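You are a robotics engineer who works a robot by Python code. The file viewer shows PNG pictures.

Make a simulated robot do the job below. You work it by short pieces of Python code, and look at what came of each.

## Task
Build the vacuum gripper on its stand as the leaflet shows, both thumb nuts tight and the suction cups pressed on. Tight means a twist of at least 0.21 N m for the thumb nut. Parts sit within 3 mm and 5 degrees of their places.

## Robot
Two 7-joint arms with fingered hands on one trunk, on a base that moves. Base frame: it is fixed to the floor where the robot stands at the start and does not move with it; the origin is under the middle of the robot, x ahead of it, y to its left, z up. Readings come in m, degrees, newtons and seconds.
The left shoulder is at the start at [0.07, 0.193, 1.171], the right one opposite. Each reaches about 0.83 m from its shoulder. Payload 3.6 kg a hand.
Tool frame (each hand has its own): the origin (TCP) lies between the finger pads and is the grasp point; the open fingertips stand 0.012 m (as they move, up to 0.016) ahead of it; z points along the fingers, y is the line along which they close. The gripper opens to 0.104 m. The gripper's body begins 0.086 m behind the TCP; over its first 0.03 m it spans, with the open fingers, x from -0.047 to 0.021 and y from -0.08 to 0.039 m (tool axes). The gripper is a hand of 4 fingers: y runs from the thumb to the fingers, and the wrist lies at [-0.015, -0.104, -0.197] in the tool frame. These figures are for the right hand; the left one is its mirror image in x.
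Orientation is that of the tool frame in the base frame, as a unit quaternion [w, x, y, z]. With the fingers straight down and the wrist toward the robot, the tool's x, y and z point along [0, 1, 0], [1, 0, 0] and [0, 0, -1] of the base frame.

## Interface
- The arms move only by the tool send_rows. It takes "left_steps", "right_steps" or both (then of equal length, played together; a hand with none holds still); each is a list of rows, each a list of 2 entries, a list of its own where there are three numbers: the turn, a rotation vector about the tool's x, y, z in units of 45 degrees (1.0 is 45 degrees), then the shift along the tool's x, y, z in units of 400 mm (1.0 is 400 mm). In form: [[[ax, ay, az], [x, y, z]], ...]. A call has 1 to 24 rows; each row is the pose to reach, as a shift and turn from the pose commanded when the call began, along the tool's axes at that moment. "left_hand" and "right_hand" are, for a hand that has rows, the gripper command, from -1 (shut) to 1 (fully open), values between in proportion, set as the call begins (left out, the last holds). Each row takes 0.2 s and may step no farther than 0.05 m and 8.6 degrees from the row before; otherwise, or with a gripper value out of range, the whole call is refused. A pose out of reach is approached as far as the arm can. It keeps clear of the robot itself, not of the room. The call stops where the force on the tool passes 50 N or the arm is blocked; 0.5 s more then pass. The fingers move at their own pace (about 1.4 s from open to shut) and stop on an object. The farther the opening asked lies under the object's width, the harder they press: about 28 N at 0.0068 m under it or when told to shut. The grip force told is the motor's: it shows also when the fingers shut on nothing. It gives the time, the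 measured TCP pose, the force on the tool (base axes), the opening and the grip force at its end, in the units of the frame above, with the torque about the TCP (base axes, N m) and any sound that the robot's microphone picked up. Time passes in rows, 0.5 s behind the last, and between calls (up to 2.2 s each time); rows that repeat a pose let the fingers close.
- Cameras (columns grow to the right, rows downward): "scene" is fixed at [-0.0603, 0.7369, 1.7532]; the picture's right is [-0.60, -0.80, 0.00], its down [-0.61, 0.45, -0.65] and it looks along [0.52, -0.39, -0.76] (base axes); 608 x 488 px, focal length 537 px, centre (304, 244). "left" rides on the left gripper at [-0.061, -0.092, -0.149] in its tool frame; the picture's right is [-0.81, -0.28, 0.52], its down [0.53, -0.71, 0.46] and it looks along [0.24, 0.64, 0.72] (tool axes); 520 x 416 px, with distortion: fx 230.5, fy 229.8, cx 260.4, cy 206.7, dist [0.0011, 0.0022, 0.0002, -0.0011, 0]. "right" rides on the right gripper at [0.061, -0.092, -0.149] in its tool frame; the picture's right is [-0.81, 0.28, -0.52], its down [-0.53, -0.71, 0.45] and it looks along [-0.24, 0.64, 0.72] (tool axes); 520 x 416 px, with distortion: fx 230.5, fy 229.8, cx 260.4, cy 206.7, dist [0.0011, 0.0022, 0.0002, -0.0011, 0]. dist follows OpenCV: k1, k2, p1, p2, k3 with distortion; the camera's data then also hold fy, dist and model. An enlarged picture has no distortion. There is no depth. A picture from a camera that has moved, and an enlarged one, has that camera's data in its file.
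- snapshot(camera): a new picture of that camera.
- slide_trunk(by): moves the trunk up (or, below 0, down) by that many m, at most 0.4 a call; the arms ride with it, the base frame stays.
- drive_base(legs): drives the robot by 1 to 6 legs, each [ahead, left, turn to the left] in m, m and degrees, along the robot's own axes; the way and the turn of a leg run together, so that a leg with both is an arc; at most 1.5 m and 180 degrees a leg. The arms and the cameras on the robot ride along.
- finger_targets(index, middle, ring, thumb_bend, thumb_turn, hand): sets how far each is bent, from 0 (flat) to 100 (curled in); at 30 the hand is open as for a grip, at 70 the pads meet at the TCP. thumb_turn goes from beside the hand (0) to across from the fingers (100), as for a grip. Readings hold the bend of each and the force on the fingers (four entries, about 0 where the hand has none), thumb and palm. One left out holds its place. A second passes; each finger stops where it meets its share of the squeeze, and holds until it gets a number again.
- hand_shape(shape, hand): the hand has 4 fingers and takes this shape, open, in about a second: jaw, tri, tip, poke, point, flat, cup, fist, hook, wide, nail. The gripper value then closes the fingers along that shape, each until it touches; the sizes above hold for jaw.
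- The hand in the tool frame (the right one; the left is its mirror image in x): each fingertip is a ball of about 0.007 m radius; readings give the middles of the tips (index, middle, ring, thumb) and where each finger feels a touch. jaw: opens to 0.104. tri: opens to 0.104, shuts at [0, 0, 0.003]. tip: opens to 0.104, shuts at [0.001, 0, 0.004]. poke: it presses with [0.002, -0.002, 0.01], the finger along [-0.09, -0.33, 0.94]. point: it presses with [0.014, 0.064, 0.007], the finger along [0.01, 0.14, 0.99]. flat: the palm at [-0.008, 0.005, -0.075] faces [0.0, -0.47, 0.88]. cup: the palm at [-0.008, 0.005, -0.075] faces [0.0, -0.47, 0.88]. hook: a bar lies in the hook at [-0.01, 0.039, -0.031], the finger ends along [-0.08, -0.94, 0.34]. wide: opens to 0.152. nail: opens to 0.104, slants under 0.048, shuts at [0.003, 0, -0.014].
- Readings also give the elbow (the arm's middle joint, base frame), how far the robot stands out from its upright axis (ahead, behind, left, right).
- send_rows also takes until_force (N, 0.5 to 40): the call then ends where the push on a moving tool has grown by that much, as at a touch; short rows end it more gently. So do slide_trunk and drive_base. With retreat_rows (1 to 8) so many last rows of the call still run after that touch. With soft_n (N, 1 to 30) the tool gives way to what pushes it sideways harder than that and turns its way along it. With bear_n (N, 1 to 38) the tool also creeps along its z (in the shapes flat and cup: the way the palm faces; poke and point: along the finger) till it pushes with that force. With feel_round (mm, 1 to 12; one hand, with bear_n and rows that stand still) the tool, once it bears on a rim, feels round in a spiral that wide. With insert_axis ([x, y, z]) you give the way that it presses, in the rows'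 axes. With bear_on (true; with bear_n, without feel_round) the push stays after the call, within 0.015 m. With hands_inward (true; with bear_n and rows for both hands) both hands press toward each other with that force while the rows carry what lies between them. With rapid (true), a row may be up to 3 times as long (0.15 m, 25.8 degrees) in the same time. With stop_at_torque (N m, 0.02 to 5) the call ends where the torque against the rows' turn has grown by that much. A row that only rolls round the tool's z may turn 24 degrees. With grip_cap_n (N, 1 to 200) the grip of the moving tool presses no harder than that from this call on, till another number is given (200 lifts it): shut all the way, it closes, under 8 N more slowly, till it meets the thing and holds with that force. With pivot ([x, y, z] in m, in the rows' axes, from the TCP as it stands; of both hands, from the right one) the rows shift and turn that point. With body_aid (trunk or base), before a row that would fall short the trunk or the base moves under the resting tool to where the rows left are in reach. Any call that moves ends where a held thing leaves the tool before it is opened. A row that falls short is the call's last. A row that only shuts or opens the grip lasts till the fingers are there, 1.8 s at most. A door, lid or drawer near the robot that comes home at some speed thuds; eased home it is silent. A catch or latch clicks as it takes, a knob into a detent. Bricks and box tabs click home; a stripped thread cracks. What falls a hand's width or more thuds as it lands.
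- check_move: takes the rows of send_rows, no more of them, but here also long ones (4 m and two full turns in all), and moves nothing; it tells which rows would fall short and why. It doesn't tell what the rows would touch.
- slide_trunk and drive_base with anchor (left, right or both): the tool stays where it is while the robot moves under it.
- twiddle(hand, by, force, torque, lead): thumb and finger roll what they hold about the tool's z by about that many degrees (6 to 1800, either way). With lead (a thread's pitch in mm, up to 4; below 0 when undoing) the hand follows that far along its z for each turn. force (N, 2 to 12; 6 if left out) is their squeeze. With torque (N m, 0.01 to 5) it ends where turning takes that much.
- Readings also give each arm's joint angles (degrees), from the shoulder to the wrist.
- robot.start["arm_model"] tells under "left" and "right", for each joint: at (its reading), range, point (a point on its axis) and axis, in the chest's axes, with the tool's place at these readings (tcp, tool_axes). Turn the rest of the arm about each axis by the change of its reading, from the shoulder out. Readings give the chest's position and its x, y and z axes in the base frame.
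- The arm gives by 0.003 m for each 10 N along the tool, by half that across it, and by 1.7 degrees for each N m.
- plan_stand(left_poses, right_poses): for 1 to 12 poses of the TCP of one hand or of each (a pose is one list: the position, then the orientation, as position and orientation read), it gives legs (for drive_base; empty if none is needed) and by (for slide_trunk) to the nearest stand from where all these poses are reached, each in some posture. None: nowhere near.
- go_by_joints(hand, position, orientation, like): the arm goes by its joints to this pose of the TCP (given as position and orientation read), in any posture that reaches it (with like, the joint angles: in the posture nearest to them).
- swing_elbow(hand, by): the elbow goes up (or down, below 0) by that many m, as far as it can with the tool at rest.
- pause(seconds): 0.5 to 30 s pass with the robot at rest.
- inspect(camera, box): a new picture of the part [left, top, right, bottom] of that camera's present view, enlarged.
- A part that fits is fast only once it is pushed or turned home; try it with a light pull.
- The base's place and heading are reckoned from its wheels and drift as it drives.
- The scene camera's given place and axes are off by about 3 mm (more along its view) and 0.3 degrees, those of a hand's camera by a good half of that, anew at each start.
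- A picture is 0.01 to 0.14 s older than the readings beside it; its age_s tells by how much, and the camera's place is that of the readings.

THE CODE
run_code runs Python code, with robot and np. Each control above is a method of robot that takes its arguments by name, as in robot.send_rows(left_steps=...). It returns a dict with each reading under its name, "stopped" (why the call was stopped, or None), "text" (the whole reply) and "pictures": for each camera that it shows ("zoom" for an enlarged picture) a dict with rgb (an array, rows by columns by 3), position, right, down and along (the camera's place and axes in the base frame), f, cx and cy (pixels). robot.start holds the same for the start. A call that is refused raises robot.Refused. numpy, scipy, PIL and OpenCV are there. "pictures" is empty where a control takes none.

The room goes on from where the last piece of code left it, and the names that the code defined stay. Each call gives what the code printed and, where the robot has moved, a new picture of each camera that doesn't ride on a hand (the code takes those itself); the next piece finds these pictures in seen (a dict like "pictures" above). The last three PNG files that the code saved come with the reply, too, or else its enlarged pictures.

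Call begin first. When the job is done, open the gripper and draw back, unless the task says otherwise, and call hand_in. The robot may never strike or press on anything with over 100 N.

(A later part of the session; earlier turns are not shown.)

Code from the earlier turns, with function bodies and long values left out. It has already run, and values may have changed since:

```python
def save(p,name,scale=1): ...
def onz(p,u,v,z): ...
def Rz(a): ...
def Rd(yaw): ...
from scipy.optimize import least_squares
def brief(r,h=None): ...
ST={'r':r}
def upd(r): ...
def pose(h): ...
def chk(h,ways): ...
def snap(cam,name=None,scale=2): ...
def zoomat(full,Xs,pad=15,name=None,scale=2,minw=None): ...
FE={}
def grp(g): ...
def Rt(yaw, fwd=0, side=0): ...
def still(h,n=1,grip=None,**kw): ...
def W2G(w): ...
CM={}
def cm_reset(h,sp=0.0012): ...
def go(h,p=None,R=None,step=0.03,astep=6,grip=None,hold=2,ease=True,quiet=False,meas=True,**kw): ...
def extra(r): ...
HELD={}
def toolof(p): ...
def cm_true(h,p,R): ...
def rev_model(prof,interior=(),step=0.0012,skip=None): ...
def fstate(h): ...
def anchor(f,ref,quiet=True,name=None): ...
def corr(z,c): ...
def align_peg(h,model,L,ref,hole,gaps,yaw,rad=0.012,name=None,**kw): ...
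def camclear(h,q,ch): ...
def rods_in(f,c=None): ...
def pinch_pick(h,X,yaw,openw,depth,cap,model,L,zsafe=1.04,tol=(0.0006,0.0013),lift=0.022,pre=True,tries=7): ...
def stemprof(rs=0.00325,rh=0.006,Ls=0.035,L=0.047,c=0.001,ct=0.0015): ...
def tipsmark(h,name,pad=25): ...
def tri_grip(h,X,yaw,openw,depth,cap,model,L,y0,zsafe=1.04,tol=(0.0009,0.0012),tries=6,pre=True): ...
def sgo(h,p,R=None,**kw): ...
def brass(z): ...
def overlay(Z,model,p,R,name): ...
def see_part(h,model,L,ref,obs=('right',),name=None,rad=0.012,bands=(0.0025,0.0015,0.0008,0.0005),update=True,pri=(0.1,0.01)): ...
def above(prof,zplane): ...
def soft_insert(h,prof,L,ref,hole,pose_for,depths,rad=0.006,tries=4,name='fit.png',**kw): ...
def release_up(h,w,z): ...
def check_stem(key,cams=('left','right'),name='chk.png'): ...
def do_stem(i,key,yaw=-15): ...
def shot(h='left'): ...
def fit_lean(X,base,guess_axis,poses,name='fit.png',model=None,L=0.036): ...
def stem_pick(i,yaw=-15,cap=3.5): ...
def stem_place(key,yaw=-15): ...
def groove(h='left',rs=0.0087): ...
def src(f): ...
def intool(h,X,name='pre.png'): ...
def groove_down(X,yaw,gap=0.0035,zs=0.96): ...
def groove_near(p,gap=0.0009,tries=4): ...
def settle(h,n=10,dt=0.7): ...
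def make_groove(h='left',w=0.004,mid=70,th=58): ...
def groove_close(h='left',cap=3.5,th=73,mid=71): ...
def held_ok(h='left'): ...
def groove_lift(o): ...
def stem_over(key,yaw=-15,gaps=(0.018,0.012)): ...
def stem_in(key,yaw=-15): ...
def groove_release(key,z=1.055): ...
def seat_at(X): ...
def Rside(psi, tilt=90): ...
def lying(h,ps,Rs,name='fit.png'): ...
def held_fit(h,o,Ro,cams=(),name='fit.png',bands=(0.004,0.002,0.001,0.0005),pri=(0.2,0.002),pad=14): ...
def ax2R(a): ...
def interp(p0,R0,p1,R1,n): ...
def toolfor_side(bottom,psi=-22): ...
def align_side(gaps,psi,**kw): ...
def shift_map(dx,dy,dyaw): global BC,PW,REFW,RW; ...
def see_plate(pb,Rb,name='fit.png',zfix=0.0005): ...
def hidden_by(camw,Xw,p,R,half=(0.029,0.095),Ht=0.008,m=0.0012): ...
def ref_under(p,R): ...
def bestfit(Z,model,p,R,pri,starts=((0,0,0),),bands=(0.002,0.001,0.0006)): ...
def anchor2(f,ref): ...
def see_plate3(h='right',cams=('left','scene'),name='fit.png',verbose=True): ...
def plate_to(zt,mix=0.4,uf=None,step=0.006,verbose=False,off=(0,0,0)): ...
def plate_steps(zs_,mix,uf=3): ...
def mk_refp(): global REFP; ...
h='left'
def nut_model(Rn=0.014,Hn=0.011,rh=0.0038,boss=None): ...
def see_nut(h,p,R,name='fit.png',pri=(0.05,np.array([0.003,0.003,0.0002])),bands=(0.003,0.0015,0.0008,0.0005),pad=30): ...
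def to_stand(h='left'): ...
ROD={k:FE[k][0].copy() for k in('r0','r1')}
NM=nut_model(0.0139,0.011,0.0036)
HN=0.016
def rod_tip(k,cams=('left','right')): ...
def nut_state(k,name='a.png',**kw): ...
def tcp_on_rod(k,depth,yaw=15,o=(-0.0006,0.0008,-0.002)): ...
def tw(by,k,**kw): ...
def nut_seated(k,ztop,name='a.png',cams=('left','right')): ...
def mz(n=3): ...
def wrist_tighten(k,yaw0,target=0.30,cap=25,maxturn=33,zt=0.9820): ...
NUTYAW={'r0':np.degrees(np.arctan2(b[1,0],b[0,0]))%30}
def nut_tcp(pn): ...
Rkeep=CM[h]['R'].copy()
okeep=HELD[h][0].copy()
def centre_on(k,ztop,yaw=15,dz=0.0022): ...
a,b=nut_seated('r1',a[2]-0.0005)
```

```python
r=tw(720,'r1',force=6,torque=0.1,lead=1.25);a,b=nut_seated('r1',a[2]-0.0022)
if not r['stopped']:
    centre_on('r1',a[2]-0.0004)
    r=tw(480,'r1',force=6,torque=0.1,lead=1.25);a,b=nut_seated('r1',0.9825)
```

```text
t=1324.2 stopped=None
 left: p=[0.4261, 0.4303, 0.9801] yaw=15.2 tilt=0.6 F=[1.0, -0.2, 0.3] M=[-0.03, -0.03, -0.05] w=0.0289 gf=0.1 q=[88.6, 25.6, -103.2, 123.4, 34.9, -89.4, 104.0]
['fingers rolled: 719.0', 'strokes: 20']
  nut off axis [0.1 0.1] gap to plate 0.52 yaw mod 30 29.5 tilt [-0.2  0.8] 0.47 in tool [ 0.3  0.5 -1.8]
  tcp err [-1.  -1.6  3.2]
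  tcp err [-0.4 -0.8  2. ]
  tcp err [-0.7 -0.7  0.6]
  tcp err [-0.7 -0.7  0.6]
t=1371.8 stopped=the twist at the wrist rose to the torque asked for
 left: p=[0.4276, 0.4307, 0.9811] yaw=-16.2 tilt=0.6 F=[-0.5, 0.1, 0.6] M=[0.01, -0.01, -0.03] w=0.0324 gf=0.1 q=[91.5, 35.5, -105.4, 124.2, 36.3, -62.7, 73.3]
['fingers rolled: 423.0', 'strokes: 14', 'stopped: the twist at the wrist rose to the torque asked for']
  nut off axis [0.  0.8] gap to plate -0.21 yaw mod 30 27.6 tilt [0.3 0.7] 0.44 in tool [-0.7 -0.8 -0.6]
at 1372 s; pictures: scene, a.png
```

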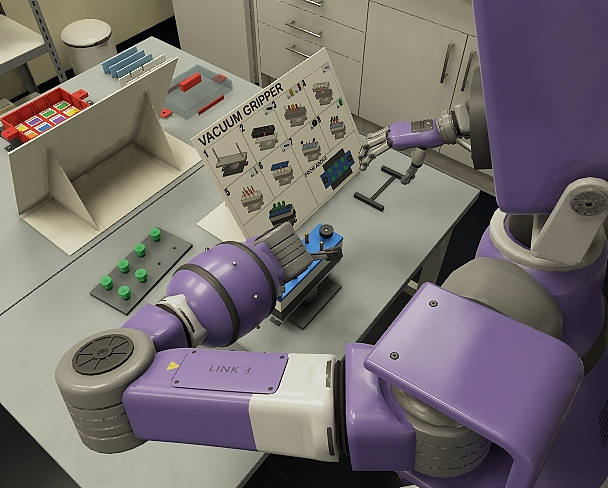

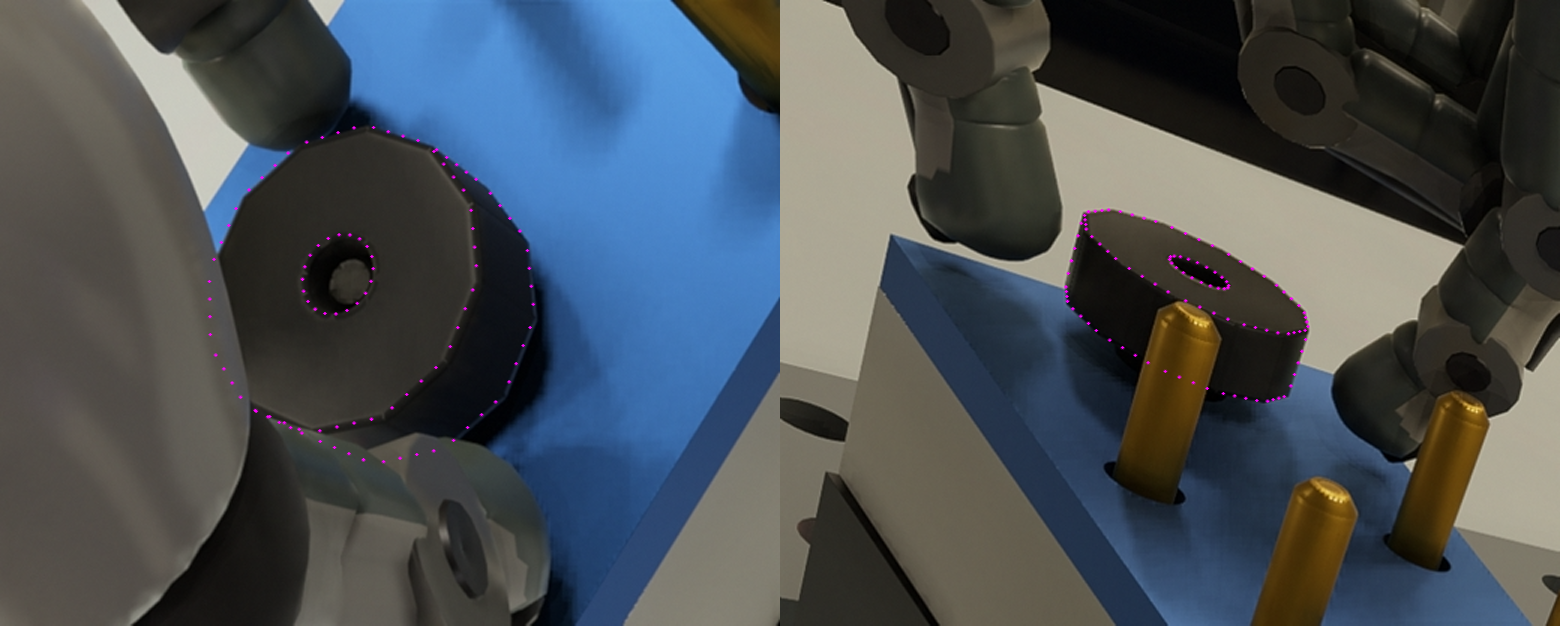

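```python
print(chk(h,[((ROD['r1'][0],ROD['r1'][1],0.98),28)]))
m,y=wrist_tighten('r1',27.5,maxturn=39);still(h,3,W2G(0.036));settle(h);a,b=nut_seated('r1',0.982)
```

```text
every row is in reach
left fingertips at the last pose, as now bent (base frame): [[0.446, 0.44, 0.976], [0.417, 0.435, 1.027], [0.407, 0.447, 1.036], [0.403, 0.416, 0.977]]
  tcp err [-1.8 -0.6  1.6]
  tcp err [-0.7 -0.5 -0.1]
  tcp err [ 0.2 -1.1 -1.2]
  w 0.0199 gf 24.6 [21.5, 0.0, 0.1, 0.0, 20.4, 0.0] [[-0.0017, 0.0173, 0.0042], [0.0091, -0.003, -0.058], [0.0252, -0.0037, -0.0667], [-0.0026, -0.0178, 0.0031]] F [1.47, -2.11, 0.2] []
  Mz open 0.01 gripped -0.047
  yaw 24.5 Mz -0.115 [3.29, -6.78, -0.3] [22.3, 0.0, 0.0, 0.0, 19.5, 0.0] [-0.0009, 0.0155, 0.004] [-0.0038, -0.0162, 0.0036] []
  yaw 21.5 Mz 0.020 [3.75, -6.23, 0.11] [22.1, 0.1, 0.1, 0.1, 22.1, 0.0] [-0.0009, 0.0155, 0.004] [-0.0029, -0.0156, 0.0017] []
  yaw 18.5 Mz 0.145 [4.16, -8.05, -0.22] [21.0, 0.0, 0.0, 0.1, 24.9, 0.0] [-0.0008, 0.0159, 0.0029] [-0.0027, -0.0154, 0.0019] []
  yaw 15.5 Mz 0.155 [3.09, -10.17, -0.07] [21.0, 0.0, 0.0, 0.0, 26.1, 0.0] [-0.0008, 0.0159, 0.0029] [-0.0003, -0.016, 0.0024] []
left [0.4273 0.424  0.9794] d=[ 2.2 -5.3 -1.1] 1.0deg F=[4.1, -10.63, 0.02] M=[-0.02, -0.03, 0.18] w=0.0194 gf=24.8 q=[85, 26, -100, 123, 33, -88, 99]
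  yaw 12.5 Mz 0.175 [4.49, -10.71, 0.13] [22.2, 0.0, 0.1, 0.1, 26.0, 0.0] [-0.0008, 0.0159, 0.0029] [-0.0003, -0.016, 0.0024] []
  yaw 9.5 Mz 0.170 [3.43, -10.05, 0.0] [21.5, 0.0, 0.1, 0.1, 25.9, 0.0] [-0.0008, 0.0159, 0.0029] [-0.0003, -0.016, 0.0024] []
  yaw 6.5 Mz 0.145 [3.86, -11.32, -0.04] [22.5, 0.0, 0.1, 0.0, 25.8, 0.1] [-0.0008, 0.0159, 0.0029] [-0.0003, -0.016, 0.0024] []
  yaw 3.5 Mz 0.170 [1.84, -9.76, 0.25] [21.4, 0.0, 0.0, 0.0, 25.4, 0.0] [-0.0008, 0.0159, 0.0029] [-0.0003, -0.016, 0.0024] []
  yaw 0.5 Mz 0.180 [1.84, -11.12, 0.21] [21.7, 0.0, 0.1, 0.0, 26.0, 0.0] [-0.0008, 0.0159, 0.0029] [-0.0003, -0.016, 0.0024] []
  yaw -2.5 Mz 0.195 [1.72, -10.39, 0.03] [21.8, 0.0, 0.1, 0.0, 25.8, 0.0] [-0.0008, 0.0159, 0.0029] [-0.0003, -0.016, 0.0024] []
  yaw -5.5 Mz 0.185 [1.57, -11.05, -0.02] [22.0, 0.0, 0.0, 0.0, 25.5, 0.0] [-0.0008, 0.0159, 0.0029] [-0.0023, -0.0162, 0.0023] []
  yaw -8.5 Mz 0.215 [0.87, -10.79, -0.15] [21.9, 0.0, 0.0, 0.1, 25.2, 0.0] [-0.0008, 0.0159, 0.0029] [-0.0023, -0.0162, 0.0023] []
  yaw -10.0 Mz 0.215 [1.44, -11.25, 0.29] [22.2, 0.0, 0.1, 0.1, 24.5, 0.0] [-0.0008, 0.0159, 0.0029] [-0.0023, -0.0162, 0.0023] []
  yaw -11.5 Mz 0.200 [0.67, -10.49, -0.05] [21.0, 0.0, 0.0, 0.0, 24.9, 0.0] [-0.0014, 0.0155, 0.0029] [-0.0008, -0.0163, 0.0012] []
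  nut off axis [-0.   0.6] gap to plate -0.19 yaw mod 30 26.1 tilt [0.1 0.7] 0.46 in tool [ 4.6  0.8 -1.5]
at 1419 s; pictures: scene, a.png
```

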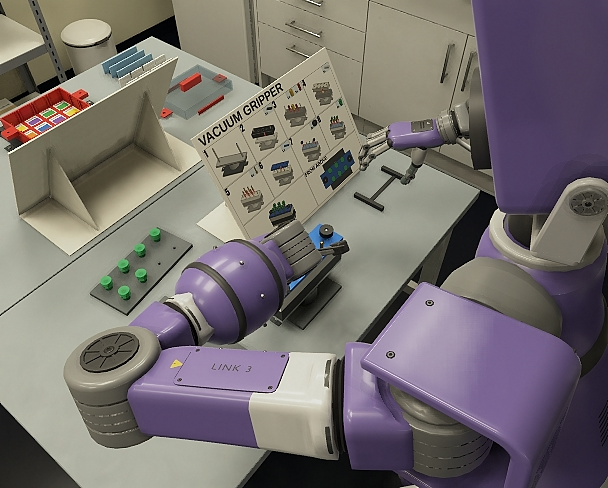

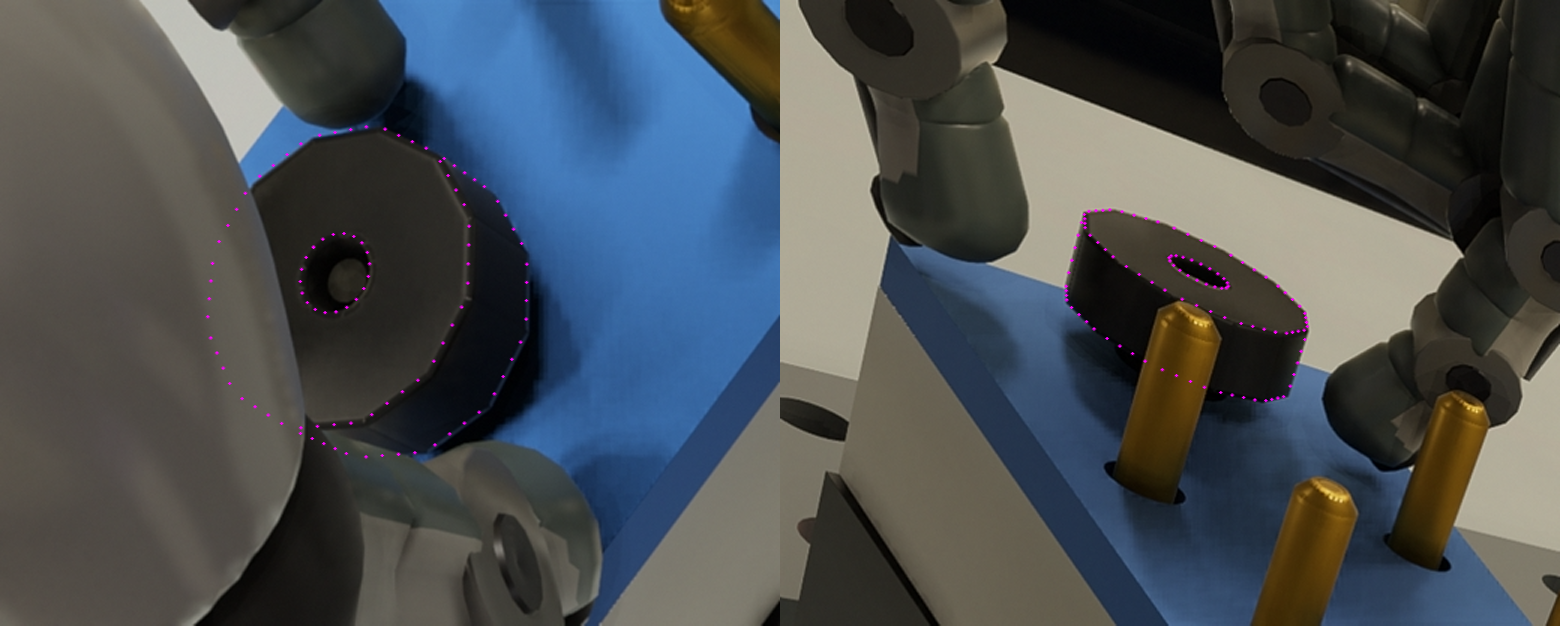

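```python
r=upd(robot.pause(seconds=0.5));brief(r,h);print(CM[h]['p']);cm_reset(h)
ROD['r1'][:2]=a[:2]
centre_on('r1',0.982,yaw=26);a,b=nut_seated('r1',0.982);brief(ST['r'],h);fstate(h)
```

```text
t=1419.3 stopped=None
 left: p=[0.4253, 0.4269, 0.9796] yaw=-11.2 tilt=1.0 F=[0.5, 0.0, 0.2] M=[0.03, -0.01, -0.01] w=0.038 gf=0.0 q=[89.5, 33.8, -103.4, 124.7, 35.4, -68.4, 77.9]
[0.4251 0.4293 0.9805]
  tcp err [-0.4  1.9  3.9]
  tcp err [-0.4  0.4  1.1]
  tcp err [-0.4  0.4 -0.1]
  nut off axis [-0.1 -0.6] gap to plate -0.01 yaw mod 30 25.5 tilt [-0.2  0.9] 0.46 in tool [-1.  -0.1 -2.3]
t=1425.2 stopped=None
 left: p=[0.4276, 0.4311, 0.9802] yaw=26.1 tilt=0.8 F=[0.2, 0.8, 0.0] M=[0.0, -0.01, 0.01] w=0.038 gf=0.1 q=[83.9, 22.7, -98.1, 121.2, 35.4, -99.5, 109.8]
  w 0.038 gf 0.1 [0.0, 0.0, 0.0, 0.1, 0.0, 0.0] [[-0.0008, 0.0253, 0.0047], [0.0088, -0.0044, -0.0473], [0.025, -0.0075, -0.055], [-0.0003, -0.0259, 0.0026]] F [-0.1, 0.32, 0.16] []
at 1425 s; pictures: scene, a.png
```

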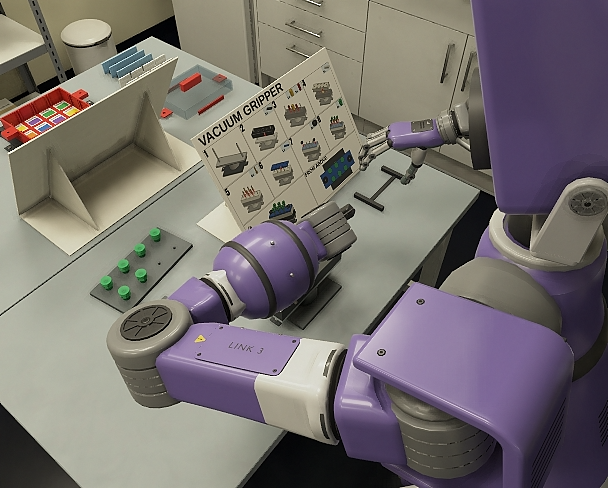

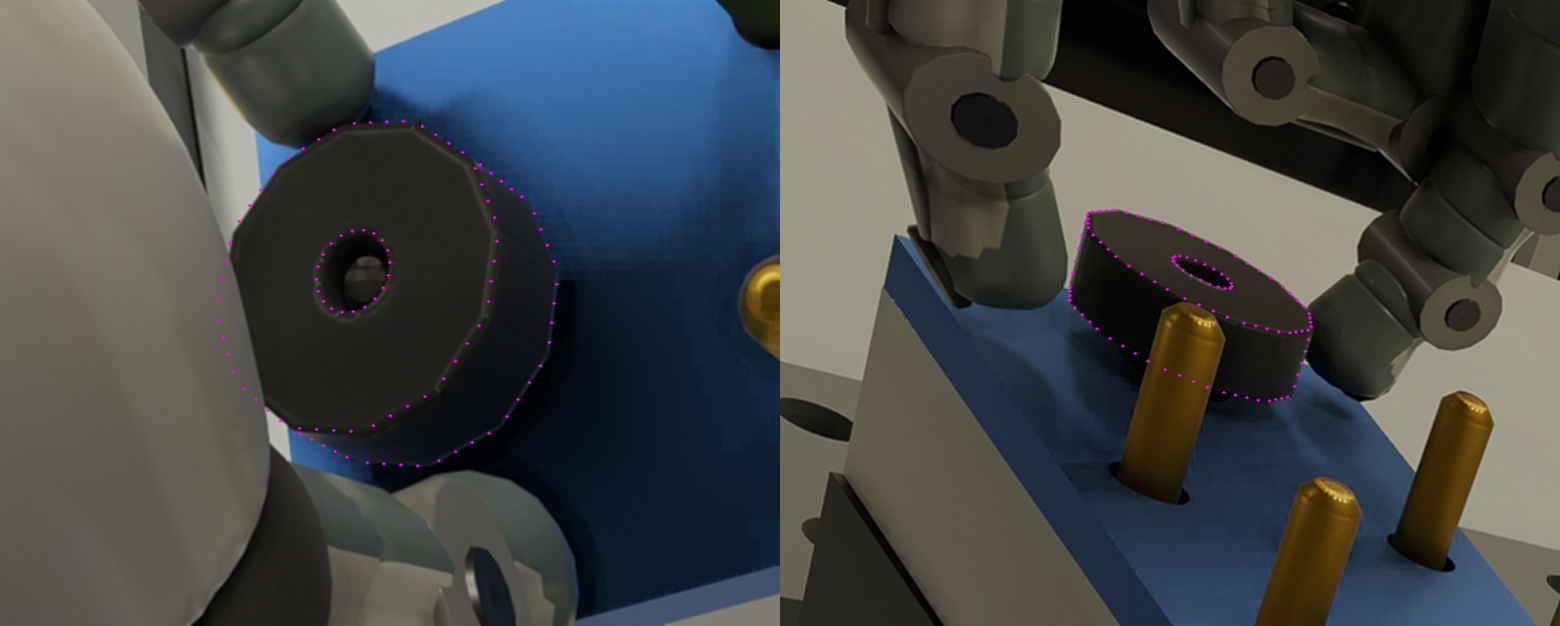

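```python
def turn_on(target=0.30,cap=25,maxturn=40):
    y=y0=np.degrees(np.arctan2(CM[h]['R'][1,1],CM[h]['R'][0,1]))
    m0=mz(4);still(h,3,-1,grip_cap_n=cap);settle(h);fstate(h);m=mz();print('  Mz open',round(m0,3),'gripped',round(m,3));hist=[]
    while y0-y<maxturn:
        d=3 if m-m0<0.25 else 2;y-=d
        r=go(h,CM[h]['p'],Rz(-d)@CM[h]['R'],quiet=True,meas=False,astep=1,ease=False,hold=2)
        m=mz(2);r=ST['r'];hist.append(m-m0);print(f'  yaw {y:.1f} Mz {m-m0:.3f}',r[h+'_mean force'],r[h+'_finger forces'],[e for e in extra(r) if 'allow a turn' not in e])
        if np.mean(hist[-2:])>=target or r['stopped'] or np.linalg.norm(r[h+'_mean force'])>7: break
    print('  held',round(mz(5)-m0,3))
turn_on();still(h,3,W2G(0.036));settle(h);a,b=nut_seated('r1',0.982)
```

```text
w 0.0198 gf 25.2 [23.8, 0.0, 0.0, 0.1, 23.1, 0.0] [[-0.0009, 0.0166, 0.0049], [0.0079, -0.0025, -0.0589], [0.0249, -0.0034, -0.0663], [0.0001, -0.0184, 0.0023]] F [1.17, -0.67, -0.3] []
  Mz open 0.015 gripped -0.043
  yaw 23.0 Mz -0.005 [-0.62, 0.84, 0.36] [23.0, 0.1, 0.1, 0.0, 23.0, 0.1] []
  yaw 20.0 Mz 0.035 [0.09, 0.34, 0.32] [22.5, 0.0, 0.0, 0.1, 22.8, 0.0] []
  yaw 17.0 Mz 0.090 [-0.14, 0.11, 2.37] [23.5, 0.0, 0.0, 0.0, 23.6, 0.0] []
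  yaw 14.0 Mz 0.205 [-0.01, -0.09, 2.07] [24.1, 0.0, 0.0, 0.0, 24.0, 0.1] []
  yaw 11.0 Mz 0.225 [-0.14, -0.46, 2.1] [24.0, 0.0, 0.1, 0.0, 24.3, 0.0] []
  yaw 8.0 Mz 0.210 [0.65, -0.82, 2.39] [23.9, 0.1, 0.1, 0.0, 23.3, 0.0] []
  yaw 5.0 Mz 0.230 [2.16, -1.38, 1.05] [24.6, 0.0, 0.0, 0.0, 22.5, 0.0] []
  yaw 2.0 Mz 0.230 [-0.02, 0.21, 0.59] [23.6, 0.0, 0.0, 0.0, 23.6, 0.1] []
  yaw -1.0 Mz 0.290 [0.13, 0.43, -0.14] [24.0, 0.0, 0.1, 0.0, 23.5, 0.0] []
  yaw -3.0 Mz 0.285 [-0.03, 0.57, 0.35] [23.7, 0.0, 0.0, 0.0, 23.8, 0.1] []
  yaw -5.0 Mz 0.275 [0.14, -0.32, 2.49] [24.2, 0.0, 0.0, 0.0, 24.4, 0.1] []
  yaw -7.0 Mz 0.260 [0.19, -0.01, -0.33] [23.7, 0.1, 0.0, 0.0, 24.0, 0.1] []
  yaw -9.0 Mz 0.280 [0.28, 0.34, -0.28] [24.1, 0.0, 0.0, 0.0, 24.0, 0.1] []
  yaw -11.0 Mz 0.305 [0.43, 0.74, 2.25] [24.7, 0.0, 0.0, 0.1, 24.4, 0.1] []
  yaw -13.0 Mz 0.305 [3.65, 0.98, 0.43] [26.4, 0.0, 0.0, 0.0, 23.2, 0.0] []
  held 0.313
  nut off axis [-0.   0.2] gap to plate -0.24 yaw mod 30 2.0 tilt [-0.   0.8] 0.45 in tool [ 0.   1.9 -1.8]
at 1468 s; pictures: scene, a.png
```

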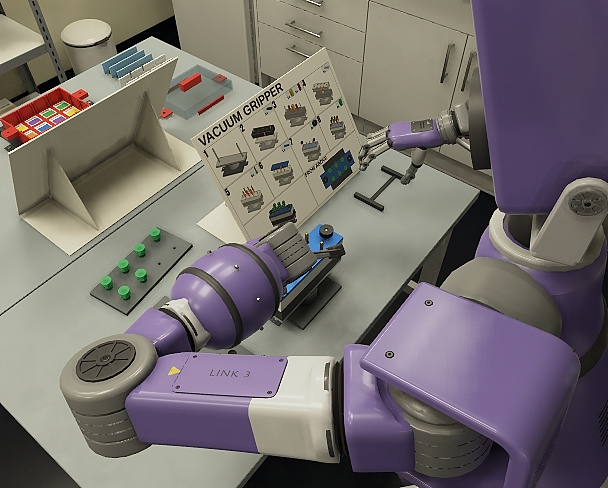

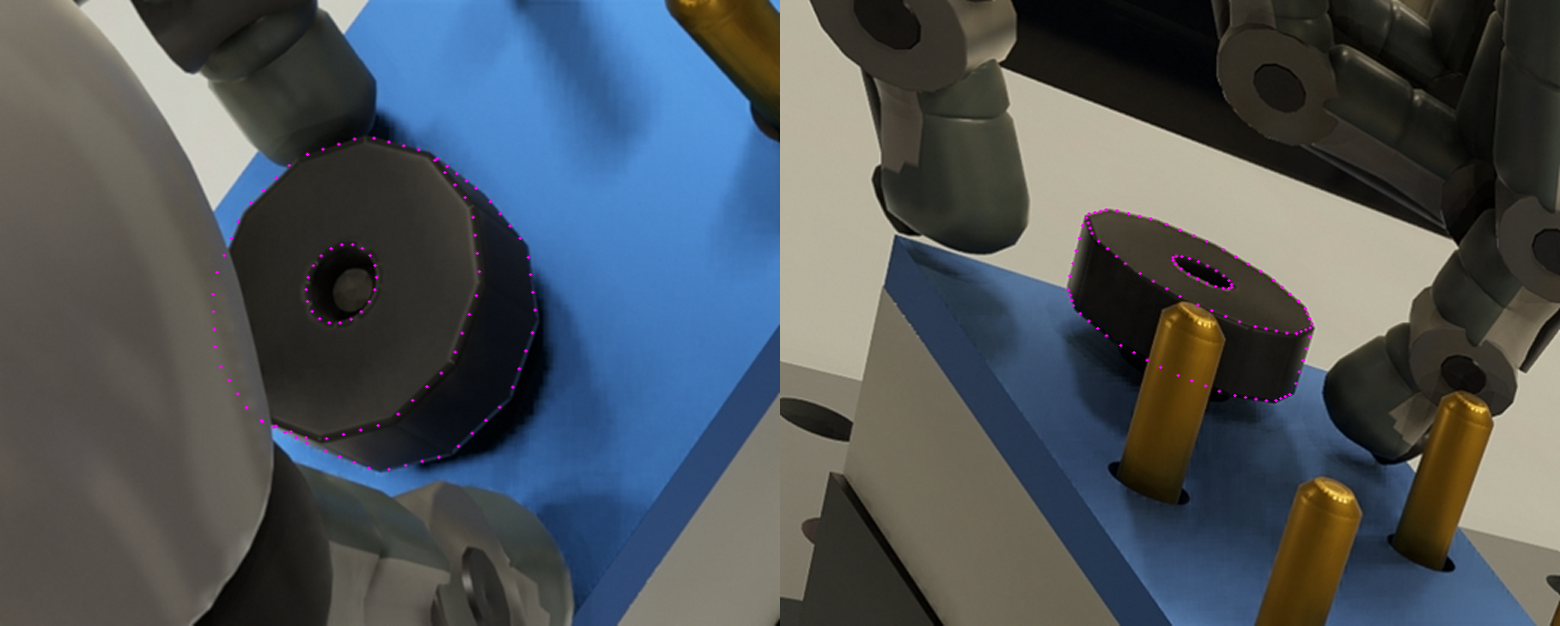

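```python
NUTYAW['r1']=np.degrees(np.arctan2(b[1,0],b[0,0]))%30
c=CM[h]['p'];go(h,c+[0,0,0.025],None,step=0.008,quiet=True,hold=0);go(h,(c[0],c[1],1.035),None,quiet=True)
sgo(h,(ROD['r0'][0],ROD['r0'][1],1.035),14,quiet=True);sgo(h,(ROD['r0'][0],ROD['r0'][1],1.0),14,quiet=True,step=0.012)
centre_on('r0',0.982,yaw=14);a,b=nut_seated('r0',0.982,name='b.png');print(NUTYAW)
turn_on(target=0.28,maxturn=25);still(h,3,W2G(0.036),grip_cap_n=20);settle(h);a,b=nut_seated('r0',0.982)
```

```text
tcp err [-0.5  0.3  4.1]
  tcp err [-0.4  0.5  1.8]
  tcp err [-0.4  0.5 -0.3]
  nut off axis [0.  0.1] gap to plate -0.13 yaw mod 30 15.1 tilt [0.5 0.8] 0.44 in tool [-0.4  0.3 -2.5]
{'r0': np.float64(14.52526097606195), 'r1': np.float64(2.044993652151091)}
  w 0.0165 gf 25.8 [22.0, 0.0, 0.0, 0.1, 23.5, 0.0] [[0.0003, 0.0161, 0.0041], [0.0097, -0.0034, -0.0586], [0.0262, -0.0035, -0.066], [-0.0009, -0.0172, 0.0027]] F [-2.22, 1.44, 0.25] []
  Mz open 0.005 gripped 0.053
  yaw 11.0 Mz 0.150 [-3.17, 2.83, 0.27] [23.8, 0.0, 0.0, 0.0, 25.8, 0.1] []
  yaw 8.0 Mz 0.200 [-1.84, 1.66, 0.33] [24.5, 0.0, 0.1, 0.0, 25.9, 0.0] []
  yaw 5.0 Mz 0.185 [-2.38, 1.46, 0.32] [23.3, 0.1, 0.0, 0.1, 25.4, 0.0] []
  yaw 2.0 Mz 0.245 [-2.75, 1.29, -0.17] [23.5, 0.0, 0.1, 0.0, 25.9, 0.0] []
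  yaw -1.0 Mz 0.285 [-2.96, 1.76, -0.18] [23.9, 0.1, 0.0, 0.0, 26.4, 0.1] []
  yaw -3.0 Mz 0.295 [-3.03, 1.81, 0.02] [24.1, 0.0, 0.1, 0.0, 26.7, 0.0] []
  held 0.303
  nut off axis [0.2 0.7] gap to plate -0.6 yaw mod 30 5.0 tilt [-0.2  0.8] 0.42 in tool [ 0.6  0.4 -2. ]
at 1502 s; pictures: scene, b.png, a.png
```

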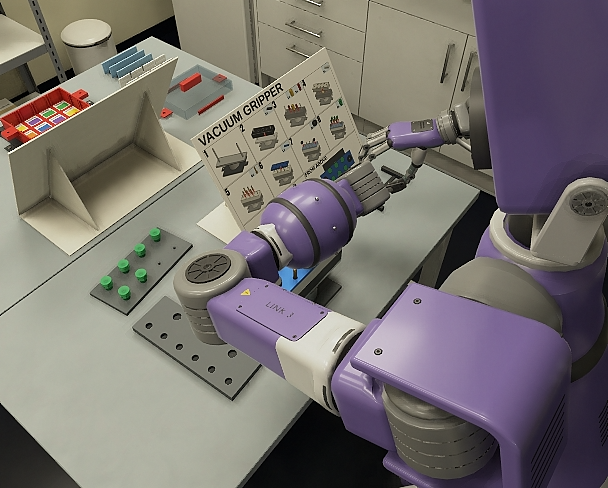

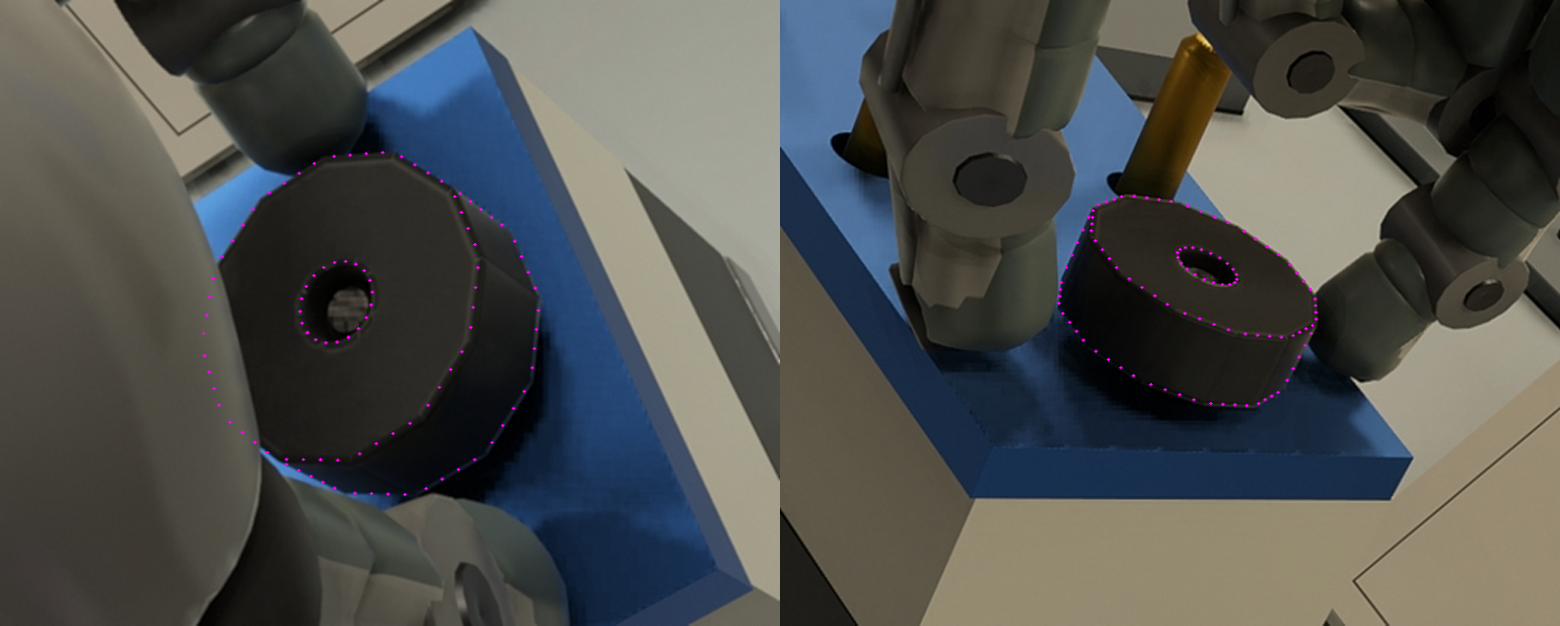

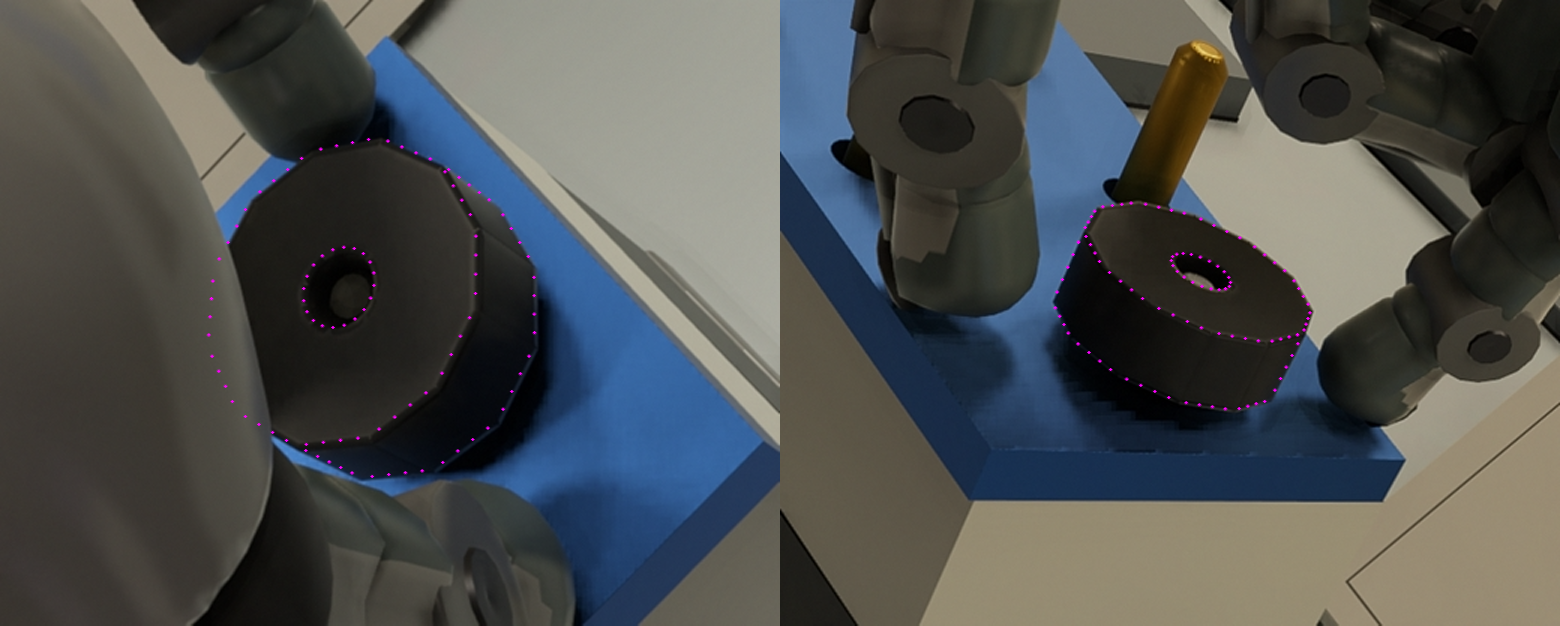

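```python
NUTYAW['r0']=np.degrees(np.arctan2(b[1,0],b[0,0]))%30
def to_tray(z=1.06):
    c=CM[h]['p']
    if c[2]<z-0.01: go(h,c+[0,0,0.025],None,step=0.008,quiet=True,hold=0);go(h,(c[0],c[1],z),None,quiet=True,hold=0)
    sgo(h,(0.49,0.47,1.07),-15,quiet=True,hold=0);sgo(h,(0.56,0.60,1.08),-25,quiet=True)
    r=upd(robot.slide_trunk(by=-0.105));cm_reset('left');cm_reset('right');print(r['stopped'],r['chest position'],r['left_position'],r['right_position'],r['left_joint angles'])
    if r['left_joint angles'][2]>-70: r=upd(robot.swing_elbow(hand='left',by=0.08));cm_reset(h);print(r['left_joint angles'])
to_tray()
CUP={k:FE[k][0].copy() for k in grp('c')};print(CUP)
C=CUP['c5'];ZC=[]
for p_,R_ in [((C[0]+0.02,C[1]+0.02,0.925),Rt(-28,25,10)),((C[0],C[1],0.93),Rd(-28))]:
    r=sgo(h,p_,R_,hold=3);f=snap(h);ZC.append(zoomat(f,[C,C-[0,0,0.026]],pad=22))
save(ZC[0],'a.png',2);save(ZC[1],'b.png',2)
```

```text
None [0.1073, 0.3404, 1.1933] [0.5618, 0.5998, 0.9763] [0.4919, 0.1104, 0.9155] [83.6, 42.9, -45.8, 103.1, 65.8, -76.9, 6.4]
[106.3, 51.2, -78.0, 103.4, 76.3, -59.2, 13.2]
{'c0': array([0.7518, 0.5219, 0.8831]), 'c1': array([0.7318, 0.568 , 0.883 ]), 'c2': array([0.7128, 0.6142, 0.883 ]), 'c3': array([0.6939, 0.6604, 0.8829]), 'c4': array([0.6686, 0.596 , 0.883 ]), 'c5': array([0.6496, 0.6422, 0.8829])}
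left [0.6687 0.6618 0.9243] d=[-0.9 -0.4 -0.7] 0.5deg F=[0.01, 0.04, 0.09] M=[-0.01, -0.02, 0.01] w=0.0362 gf=0.0 q=[91, 47, -73, 80, 90, -23, -29]
left [0.6492 0.6409 0.9288] d=[-0.4 -1.3 -1.2] 0.3deg F=[0.11, -0.03, -0.03] M=[-0.01, 0.0, 0.0] w=0.0362 gf=0.1 q=[104, 38, -80, 71, 88, -52, -13]
at 1516 s; pictures: scene, a.png, b.png
```

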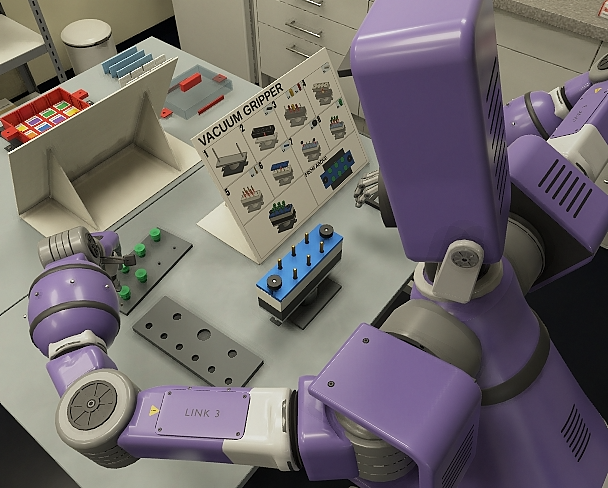

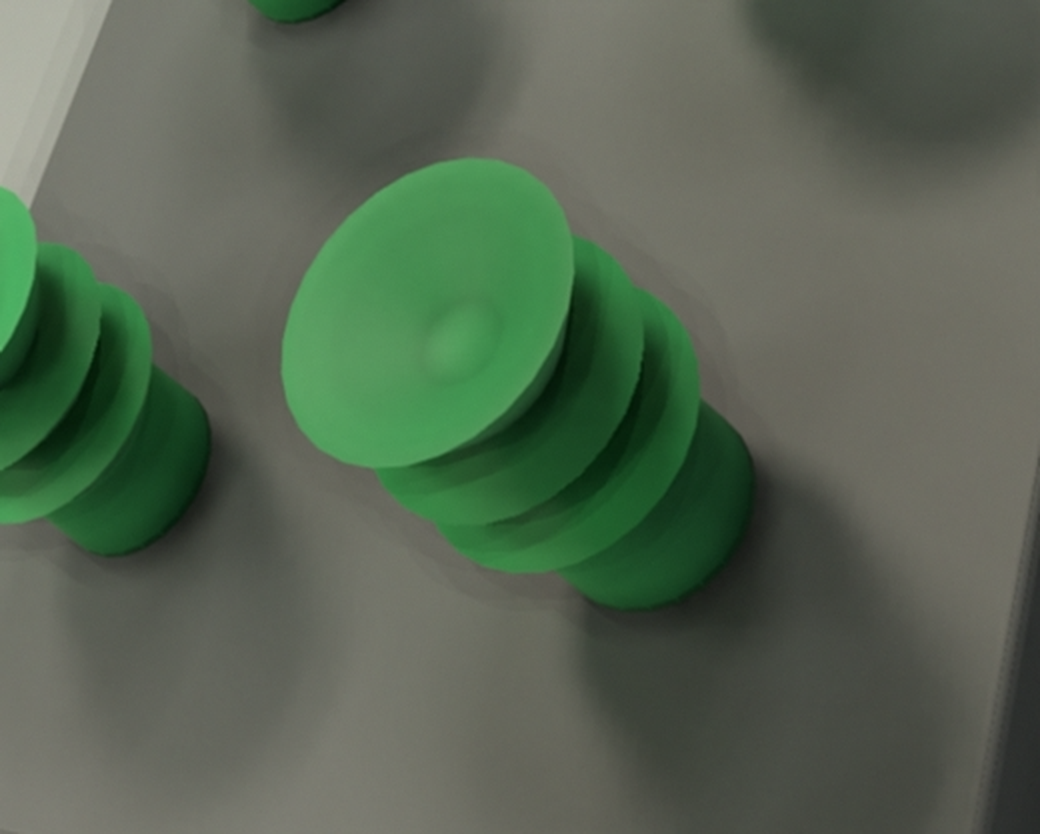

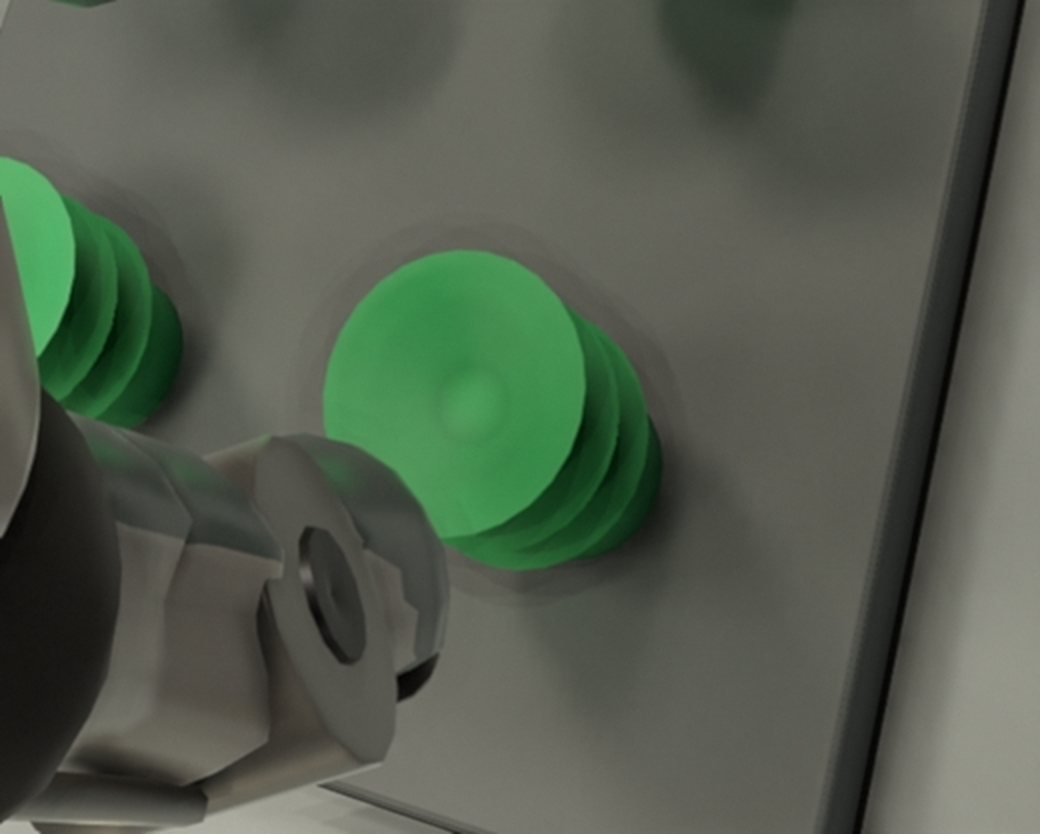

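```python
z=ZC[0]
lip=[(283,350),(300,420),(390,468),(480,435),(550,350),(575,260),(545,190),(470,157),(380,190),(310,275)]
Q=np.array([onz(z,u/2,v/2,0.883) for u,v in lip]);s=least_squares(lambda x:np.linalg.norm(Q[:,:2]-x[:2],axis=1)-x[2],[*Q.mean(0)[:2],0.011]);cc=s.x[:2];print(s.x,s.fun.std())
for nm,pp in [('b1',[(378,470),(420,510),(480,524),(560,490),(620,430),(644,340),(625,275),(580,237)]),('b2',[(440,528),(500,571),(560,568),(630,525),(685,450),(700,390),(680,320),(640,289)]),('neck',[(600,602),(640,610),(700,590),(740,540),(754,485)])]:
    s=least_squares(lambda x:np.array([np.linalg.norm(onz(z,u/2,v/2,0.883+x[0])[:2]-cc)-x[1] for u,v in pp]),[-0.012,0.01],x_scale=1e-3);print(nm,s.x,s.fun.std())
def green(z):
    a=np.asarray(z['rgb']).astype(np.float32);s=(a[...,1]-np.maximum(a[...,0],a[...,2]))/(a[...,1]+10)
    s=np.clip((s-0.12)/0.25,0,1);z=dict(z);z['orig']=z['rgb'];g=((4.5+9*s)**2-20)
    z['rgb']=np.stack([g,g,a[...,1]*s],-1);return z
fo=snap('right');zoomat(fo,[CUP['c5'],CUP['c4']],pad=8,name='a.png')
```

```text
[0.6481 0.6409 0.0109] 0.00016275733379000806
b1 [-0.0081  0.0103] 0.00012711677087203556
b2 [-0.0138  0.0104] 0.00011140551258864383
neck [-0.0248  0.0072] 5.7889890849797624e-05
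at 1516 s; pictures: a.png
```

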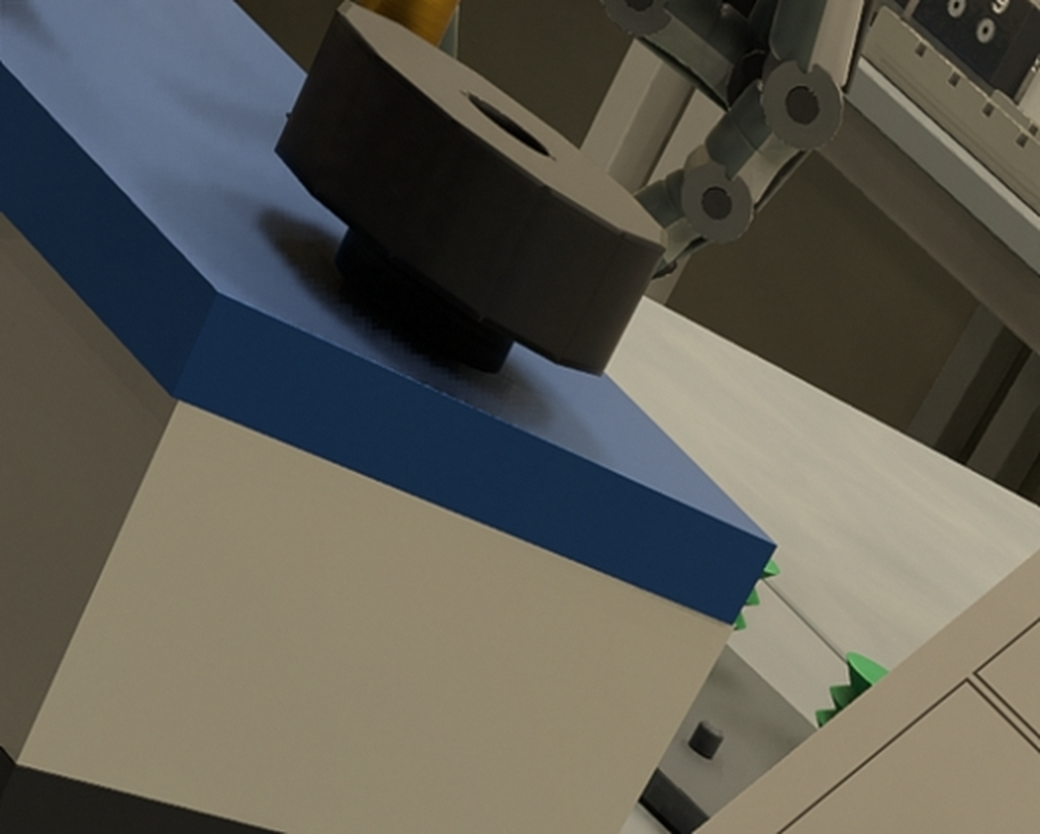

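```python
CPF=[(0,0.011),(-0.0053,0.007),(-0.0081,0.01035),(-0.011,0.007),(-0.0138,0.01035),(-0.0167,0.0072),(-0.025,0.0072)];LC=0.025
CMOD=rev_model(CPF,interior=[(0,0.011),(-0.0081,0.01035),(-0.0138,0.01035)])
def see_cup(p,name='fit.png',bands=(0.003,0.0015,0.0008,0.0005),free=False):
    f=snap(h);z=green(zoomat(f,[p,p-[0,0,LC]],pad=28))
    a,b,sc=bestfit([z],CMOD,p,np.eye(3),(0.05,0.001) if free else (1e-4,np.array([0.004,0.004,1e-6])),bands=bands);overlay([z],CMOD,a,b,name);pt,Rt_=toolof(f)
    o=Rt_.T@(a-pt);print('  cup',a,'tilt',np.degrees(b[:2,2]).round(1),'in tool',(o*1000).round(1),round(sc,2));return a,o,sc
def cup_down(k,yaw=-26):
    X=CUP[k].copy();X[2]=0.8825;want=np.array([-0.0003,-0.0004,-0.0073]);R=Rd(yaw);t=X-R@want
    sgo(h,(t[0],t[1],0.94),yaw,quiet=True,grip=W2G(0.031),hold=0);sgo(h,t+[0,0,0.030],yaw,step=0.012,hold=3,quiet=True)
    p,o,sc=see_cup(X);ests=[X,p]
    if sc<0.2 or np.linalg.norm(p-X)>0.004: print('NOT WHERE EXPECTED');return None
    for i in range(5):
        Xm=np.mean(ests[-3:],0)
        r=go(h,Xm-R@want+[0,0,0.0007*(-1)**i],yaw,step=0.006,until_force=2,quiet=True,hold=3)
        if r['stopped']: return None
        p,o,sc=see_cup(Xm,bands=(0.0025,0.0012,0.0006));ests.append(p)
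        if abs(o[0]-want[0])<0.0008 and abs(o[1]-want[1])<0.0012: break
    fstate(h);return o
o=cup_down('c5')
```

```text
cup [0.6486 0.6422 0.8825] tilt [0. 0.] in tool [-0.4 -0.9 22.7] 0.48
  cup [0.6488 0.6419 0.8825] tilt [0. 0.] in tool [ 0.5  0.7 -7.3] 0.42
  w 0.0289 gf 0.0 [0.0, 0.0, 0.1, 0.0, 0.1, 0.1] [[-0.0013, 0.0221, 0.0045], [0.009, -0.004, -0.0465], [0.0253, -0.0068, -0.0553], [0.0003, -0.0242, 0.0035]] F [-0.19, -0.06, 0.21] []
at 1520 s; pictures: scene, fit.png
```

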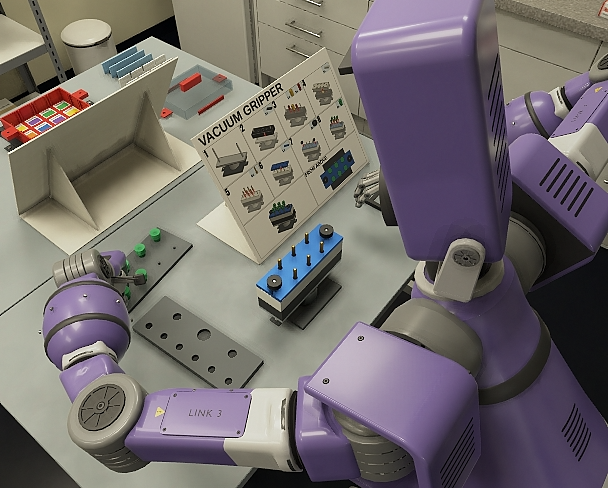

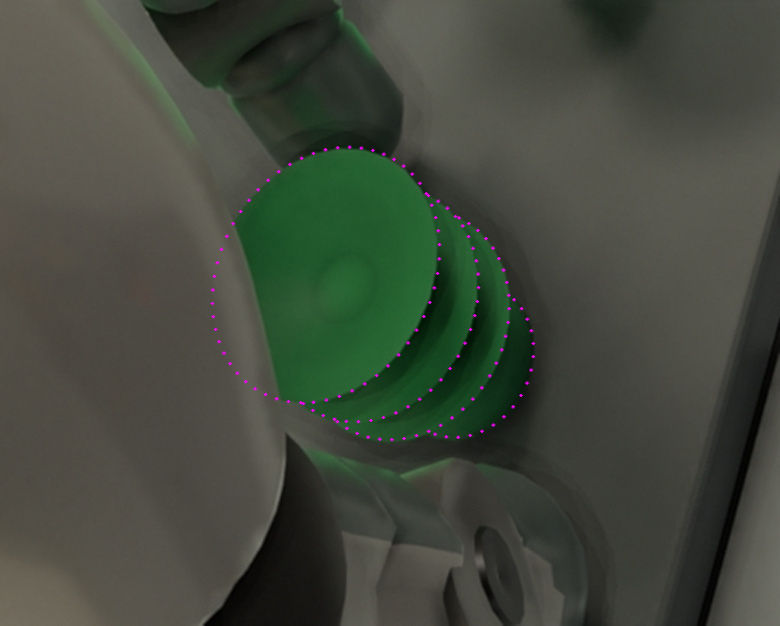

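```python
def cup_grip(o,cap=5):
    still(h,3,-1,grip_cap_n=cap);settle(h);fstate(h);print('  touch',ST['r'][h+'_touch'])
    ff=ST['r'][h+'_finger forces']
    if min(ff[0],ff[4])<1.5: print('NO GRIP');return False
    r=go(h,CM[h]['p']+[0,0,0.012],None,step=0.002,quiet=True,ease=False);fstate(h)
    ff=r[h+'_finger forces']
    if r['stopped'] or min(ff[0],ff[4])<1.5: print('LOST');return False
    pt,Rt_=pose(h);f=snap(h);pt,Rt_=toolof(f);p=pt+Rt_@np.array([o[0],-0.0003,o[2]]);z=green(zoomat(f,[p,p-[0,0,LC]],pad=28))
    a,b,sc=bestfit([z],CMOD,p,np.eye(3),(0.08,0.0005),bands=(0.003,0.0015,0.0008,0.0005));overlay([z],CMOD,a,b,'fit.png');HELD[h]=(Rt_.T@(a-pt),Rt_.T@b)
    print('  held',(HELD[h][0]*1000).round(1),'tilt',np.degrees(b[:2,2]).round(1),round(sc,2));return sc>0.2
print(cup_grip(o))
```

```text
w 0.0148 gf 5.2 [5.8, 0.0, 0.0, 0.0, 5.7, 0.0] [[0.0006, 0.0134, 0.0039], [0.007, -0.0025, -0.0562], [0.0246, -0.0057, -0.0629], [-0.0001, -0.0177, 0.0024]] F [-0.01, 0.07, 0.03] []
  touch [[-0.0005, 0.0103, 0.0042], None, None, [-0.001, -0.0105, 0.0031]]
  w 0.0148 gf 5.2 [5.7, 0.0, 0.0, 0.0, 5.9, 0.1] [[0.0006, 0.0134, 0.0039], [0.007, -0.0025, -0.0562], [0.0246, -0.0057, -0.0629], [-0.0001, -0.0177, 0.0024]] F [-0.4, 0.11, -0.09] []
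  held [ 0.3 -0.7 -7.9] tilt [-0.5  0.7] 0.42
True
at 1525 s; pictures: scene, fit.png
```

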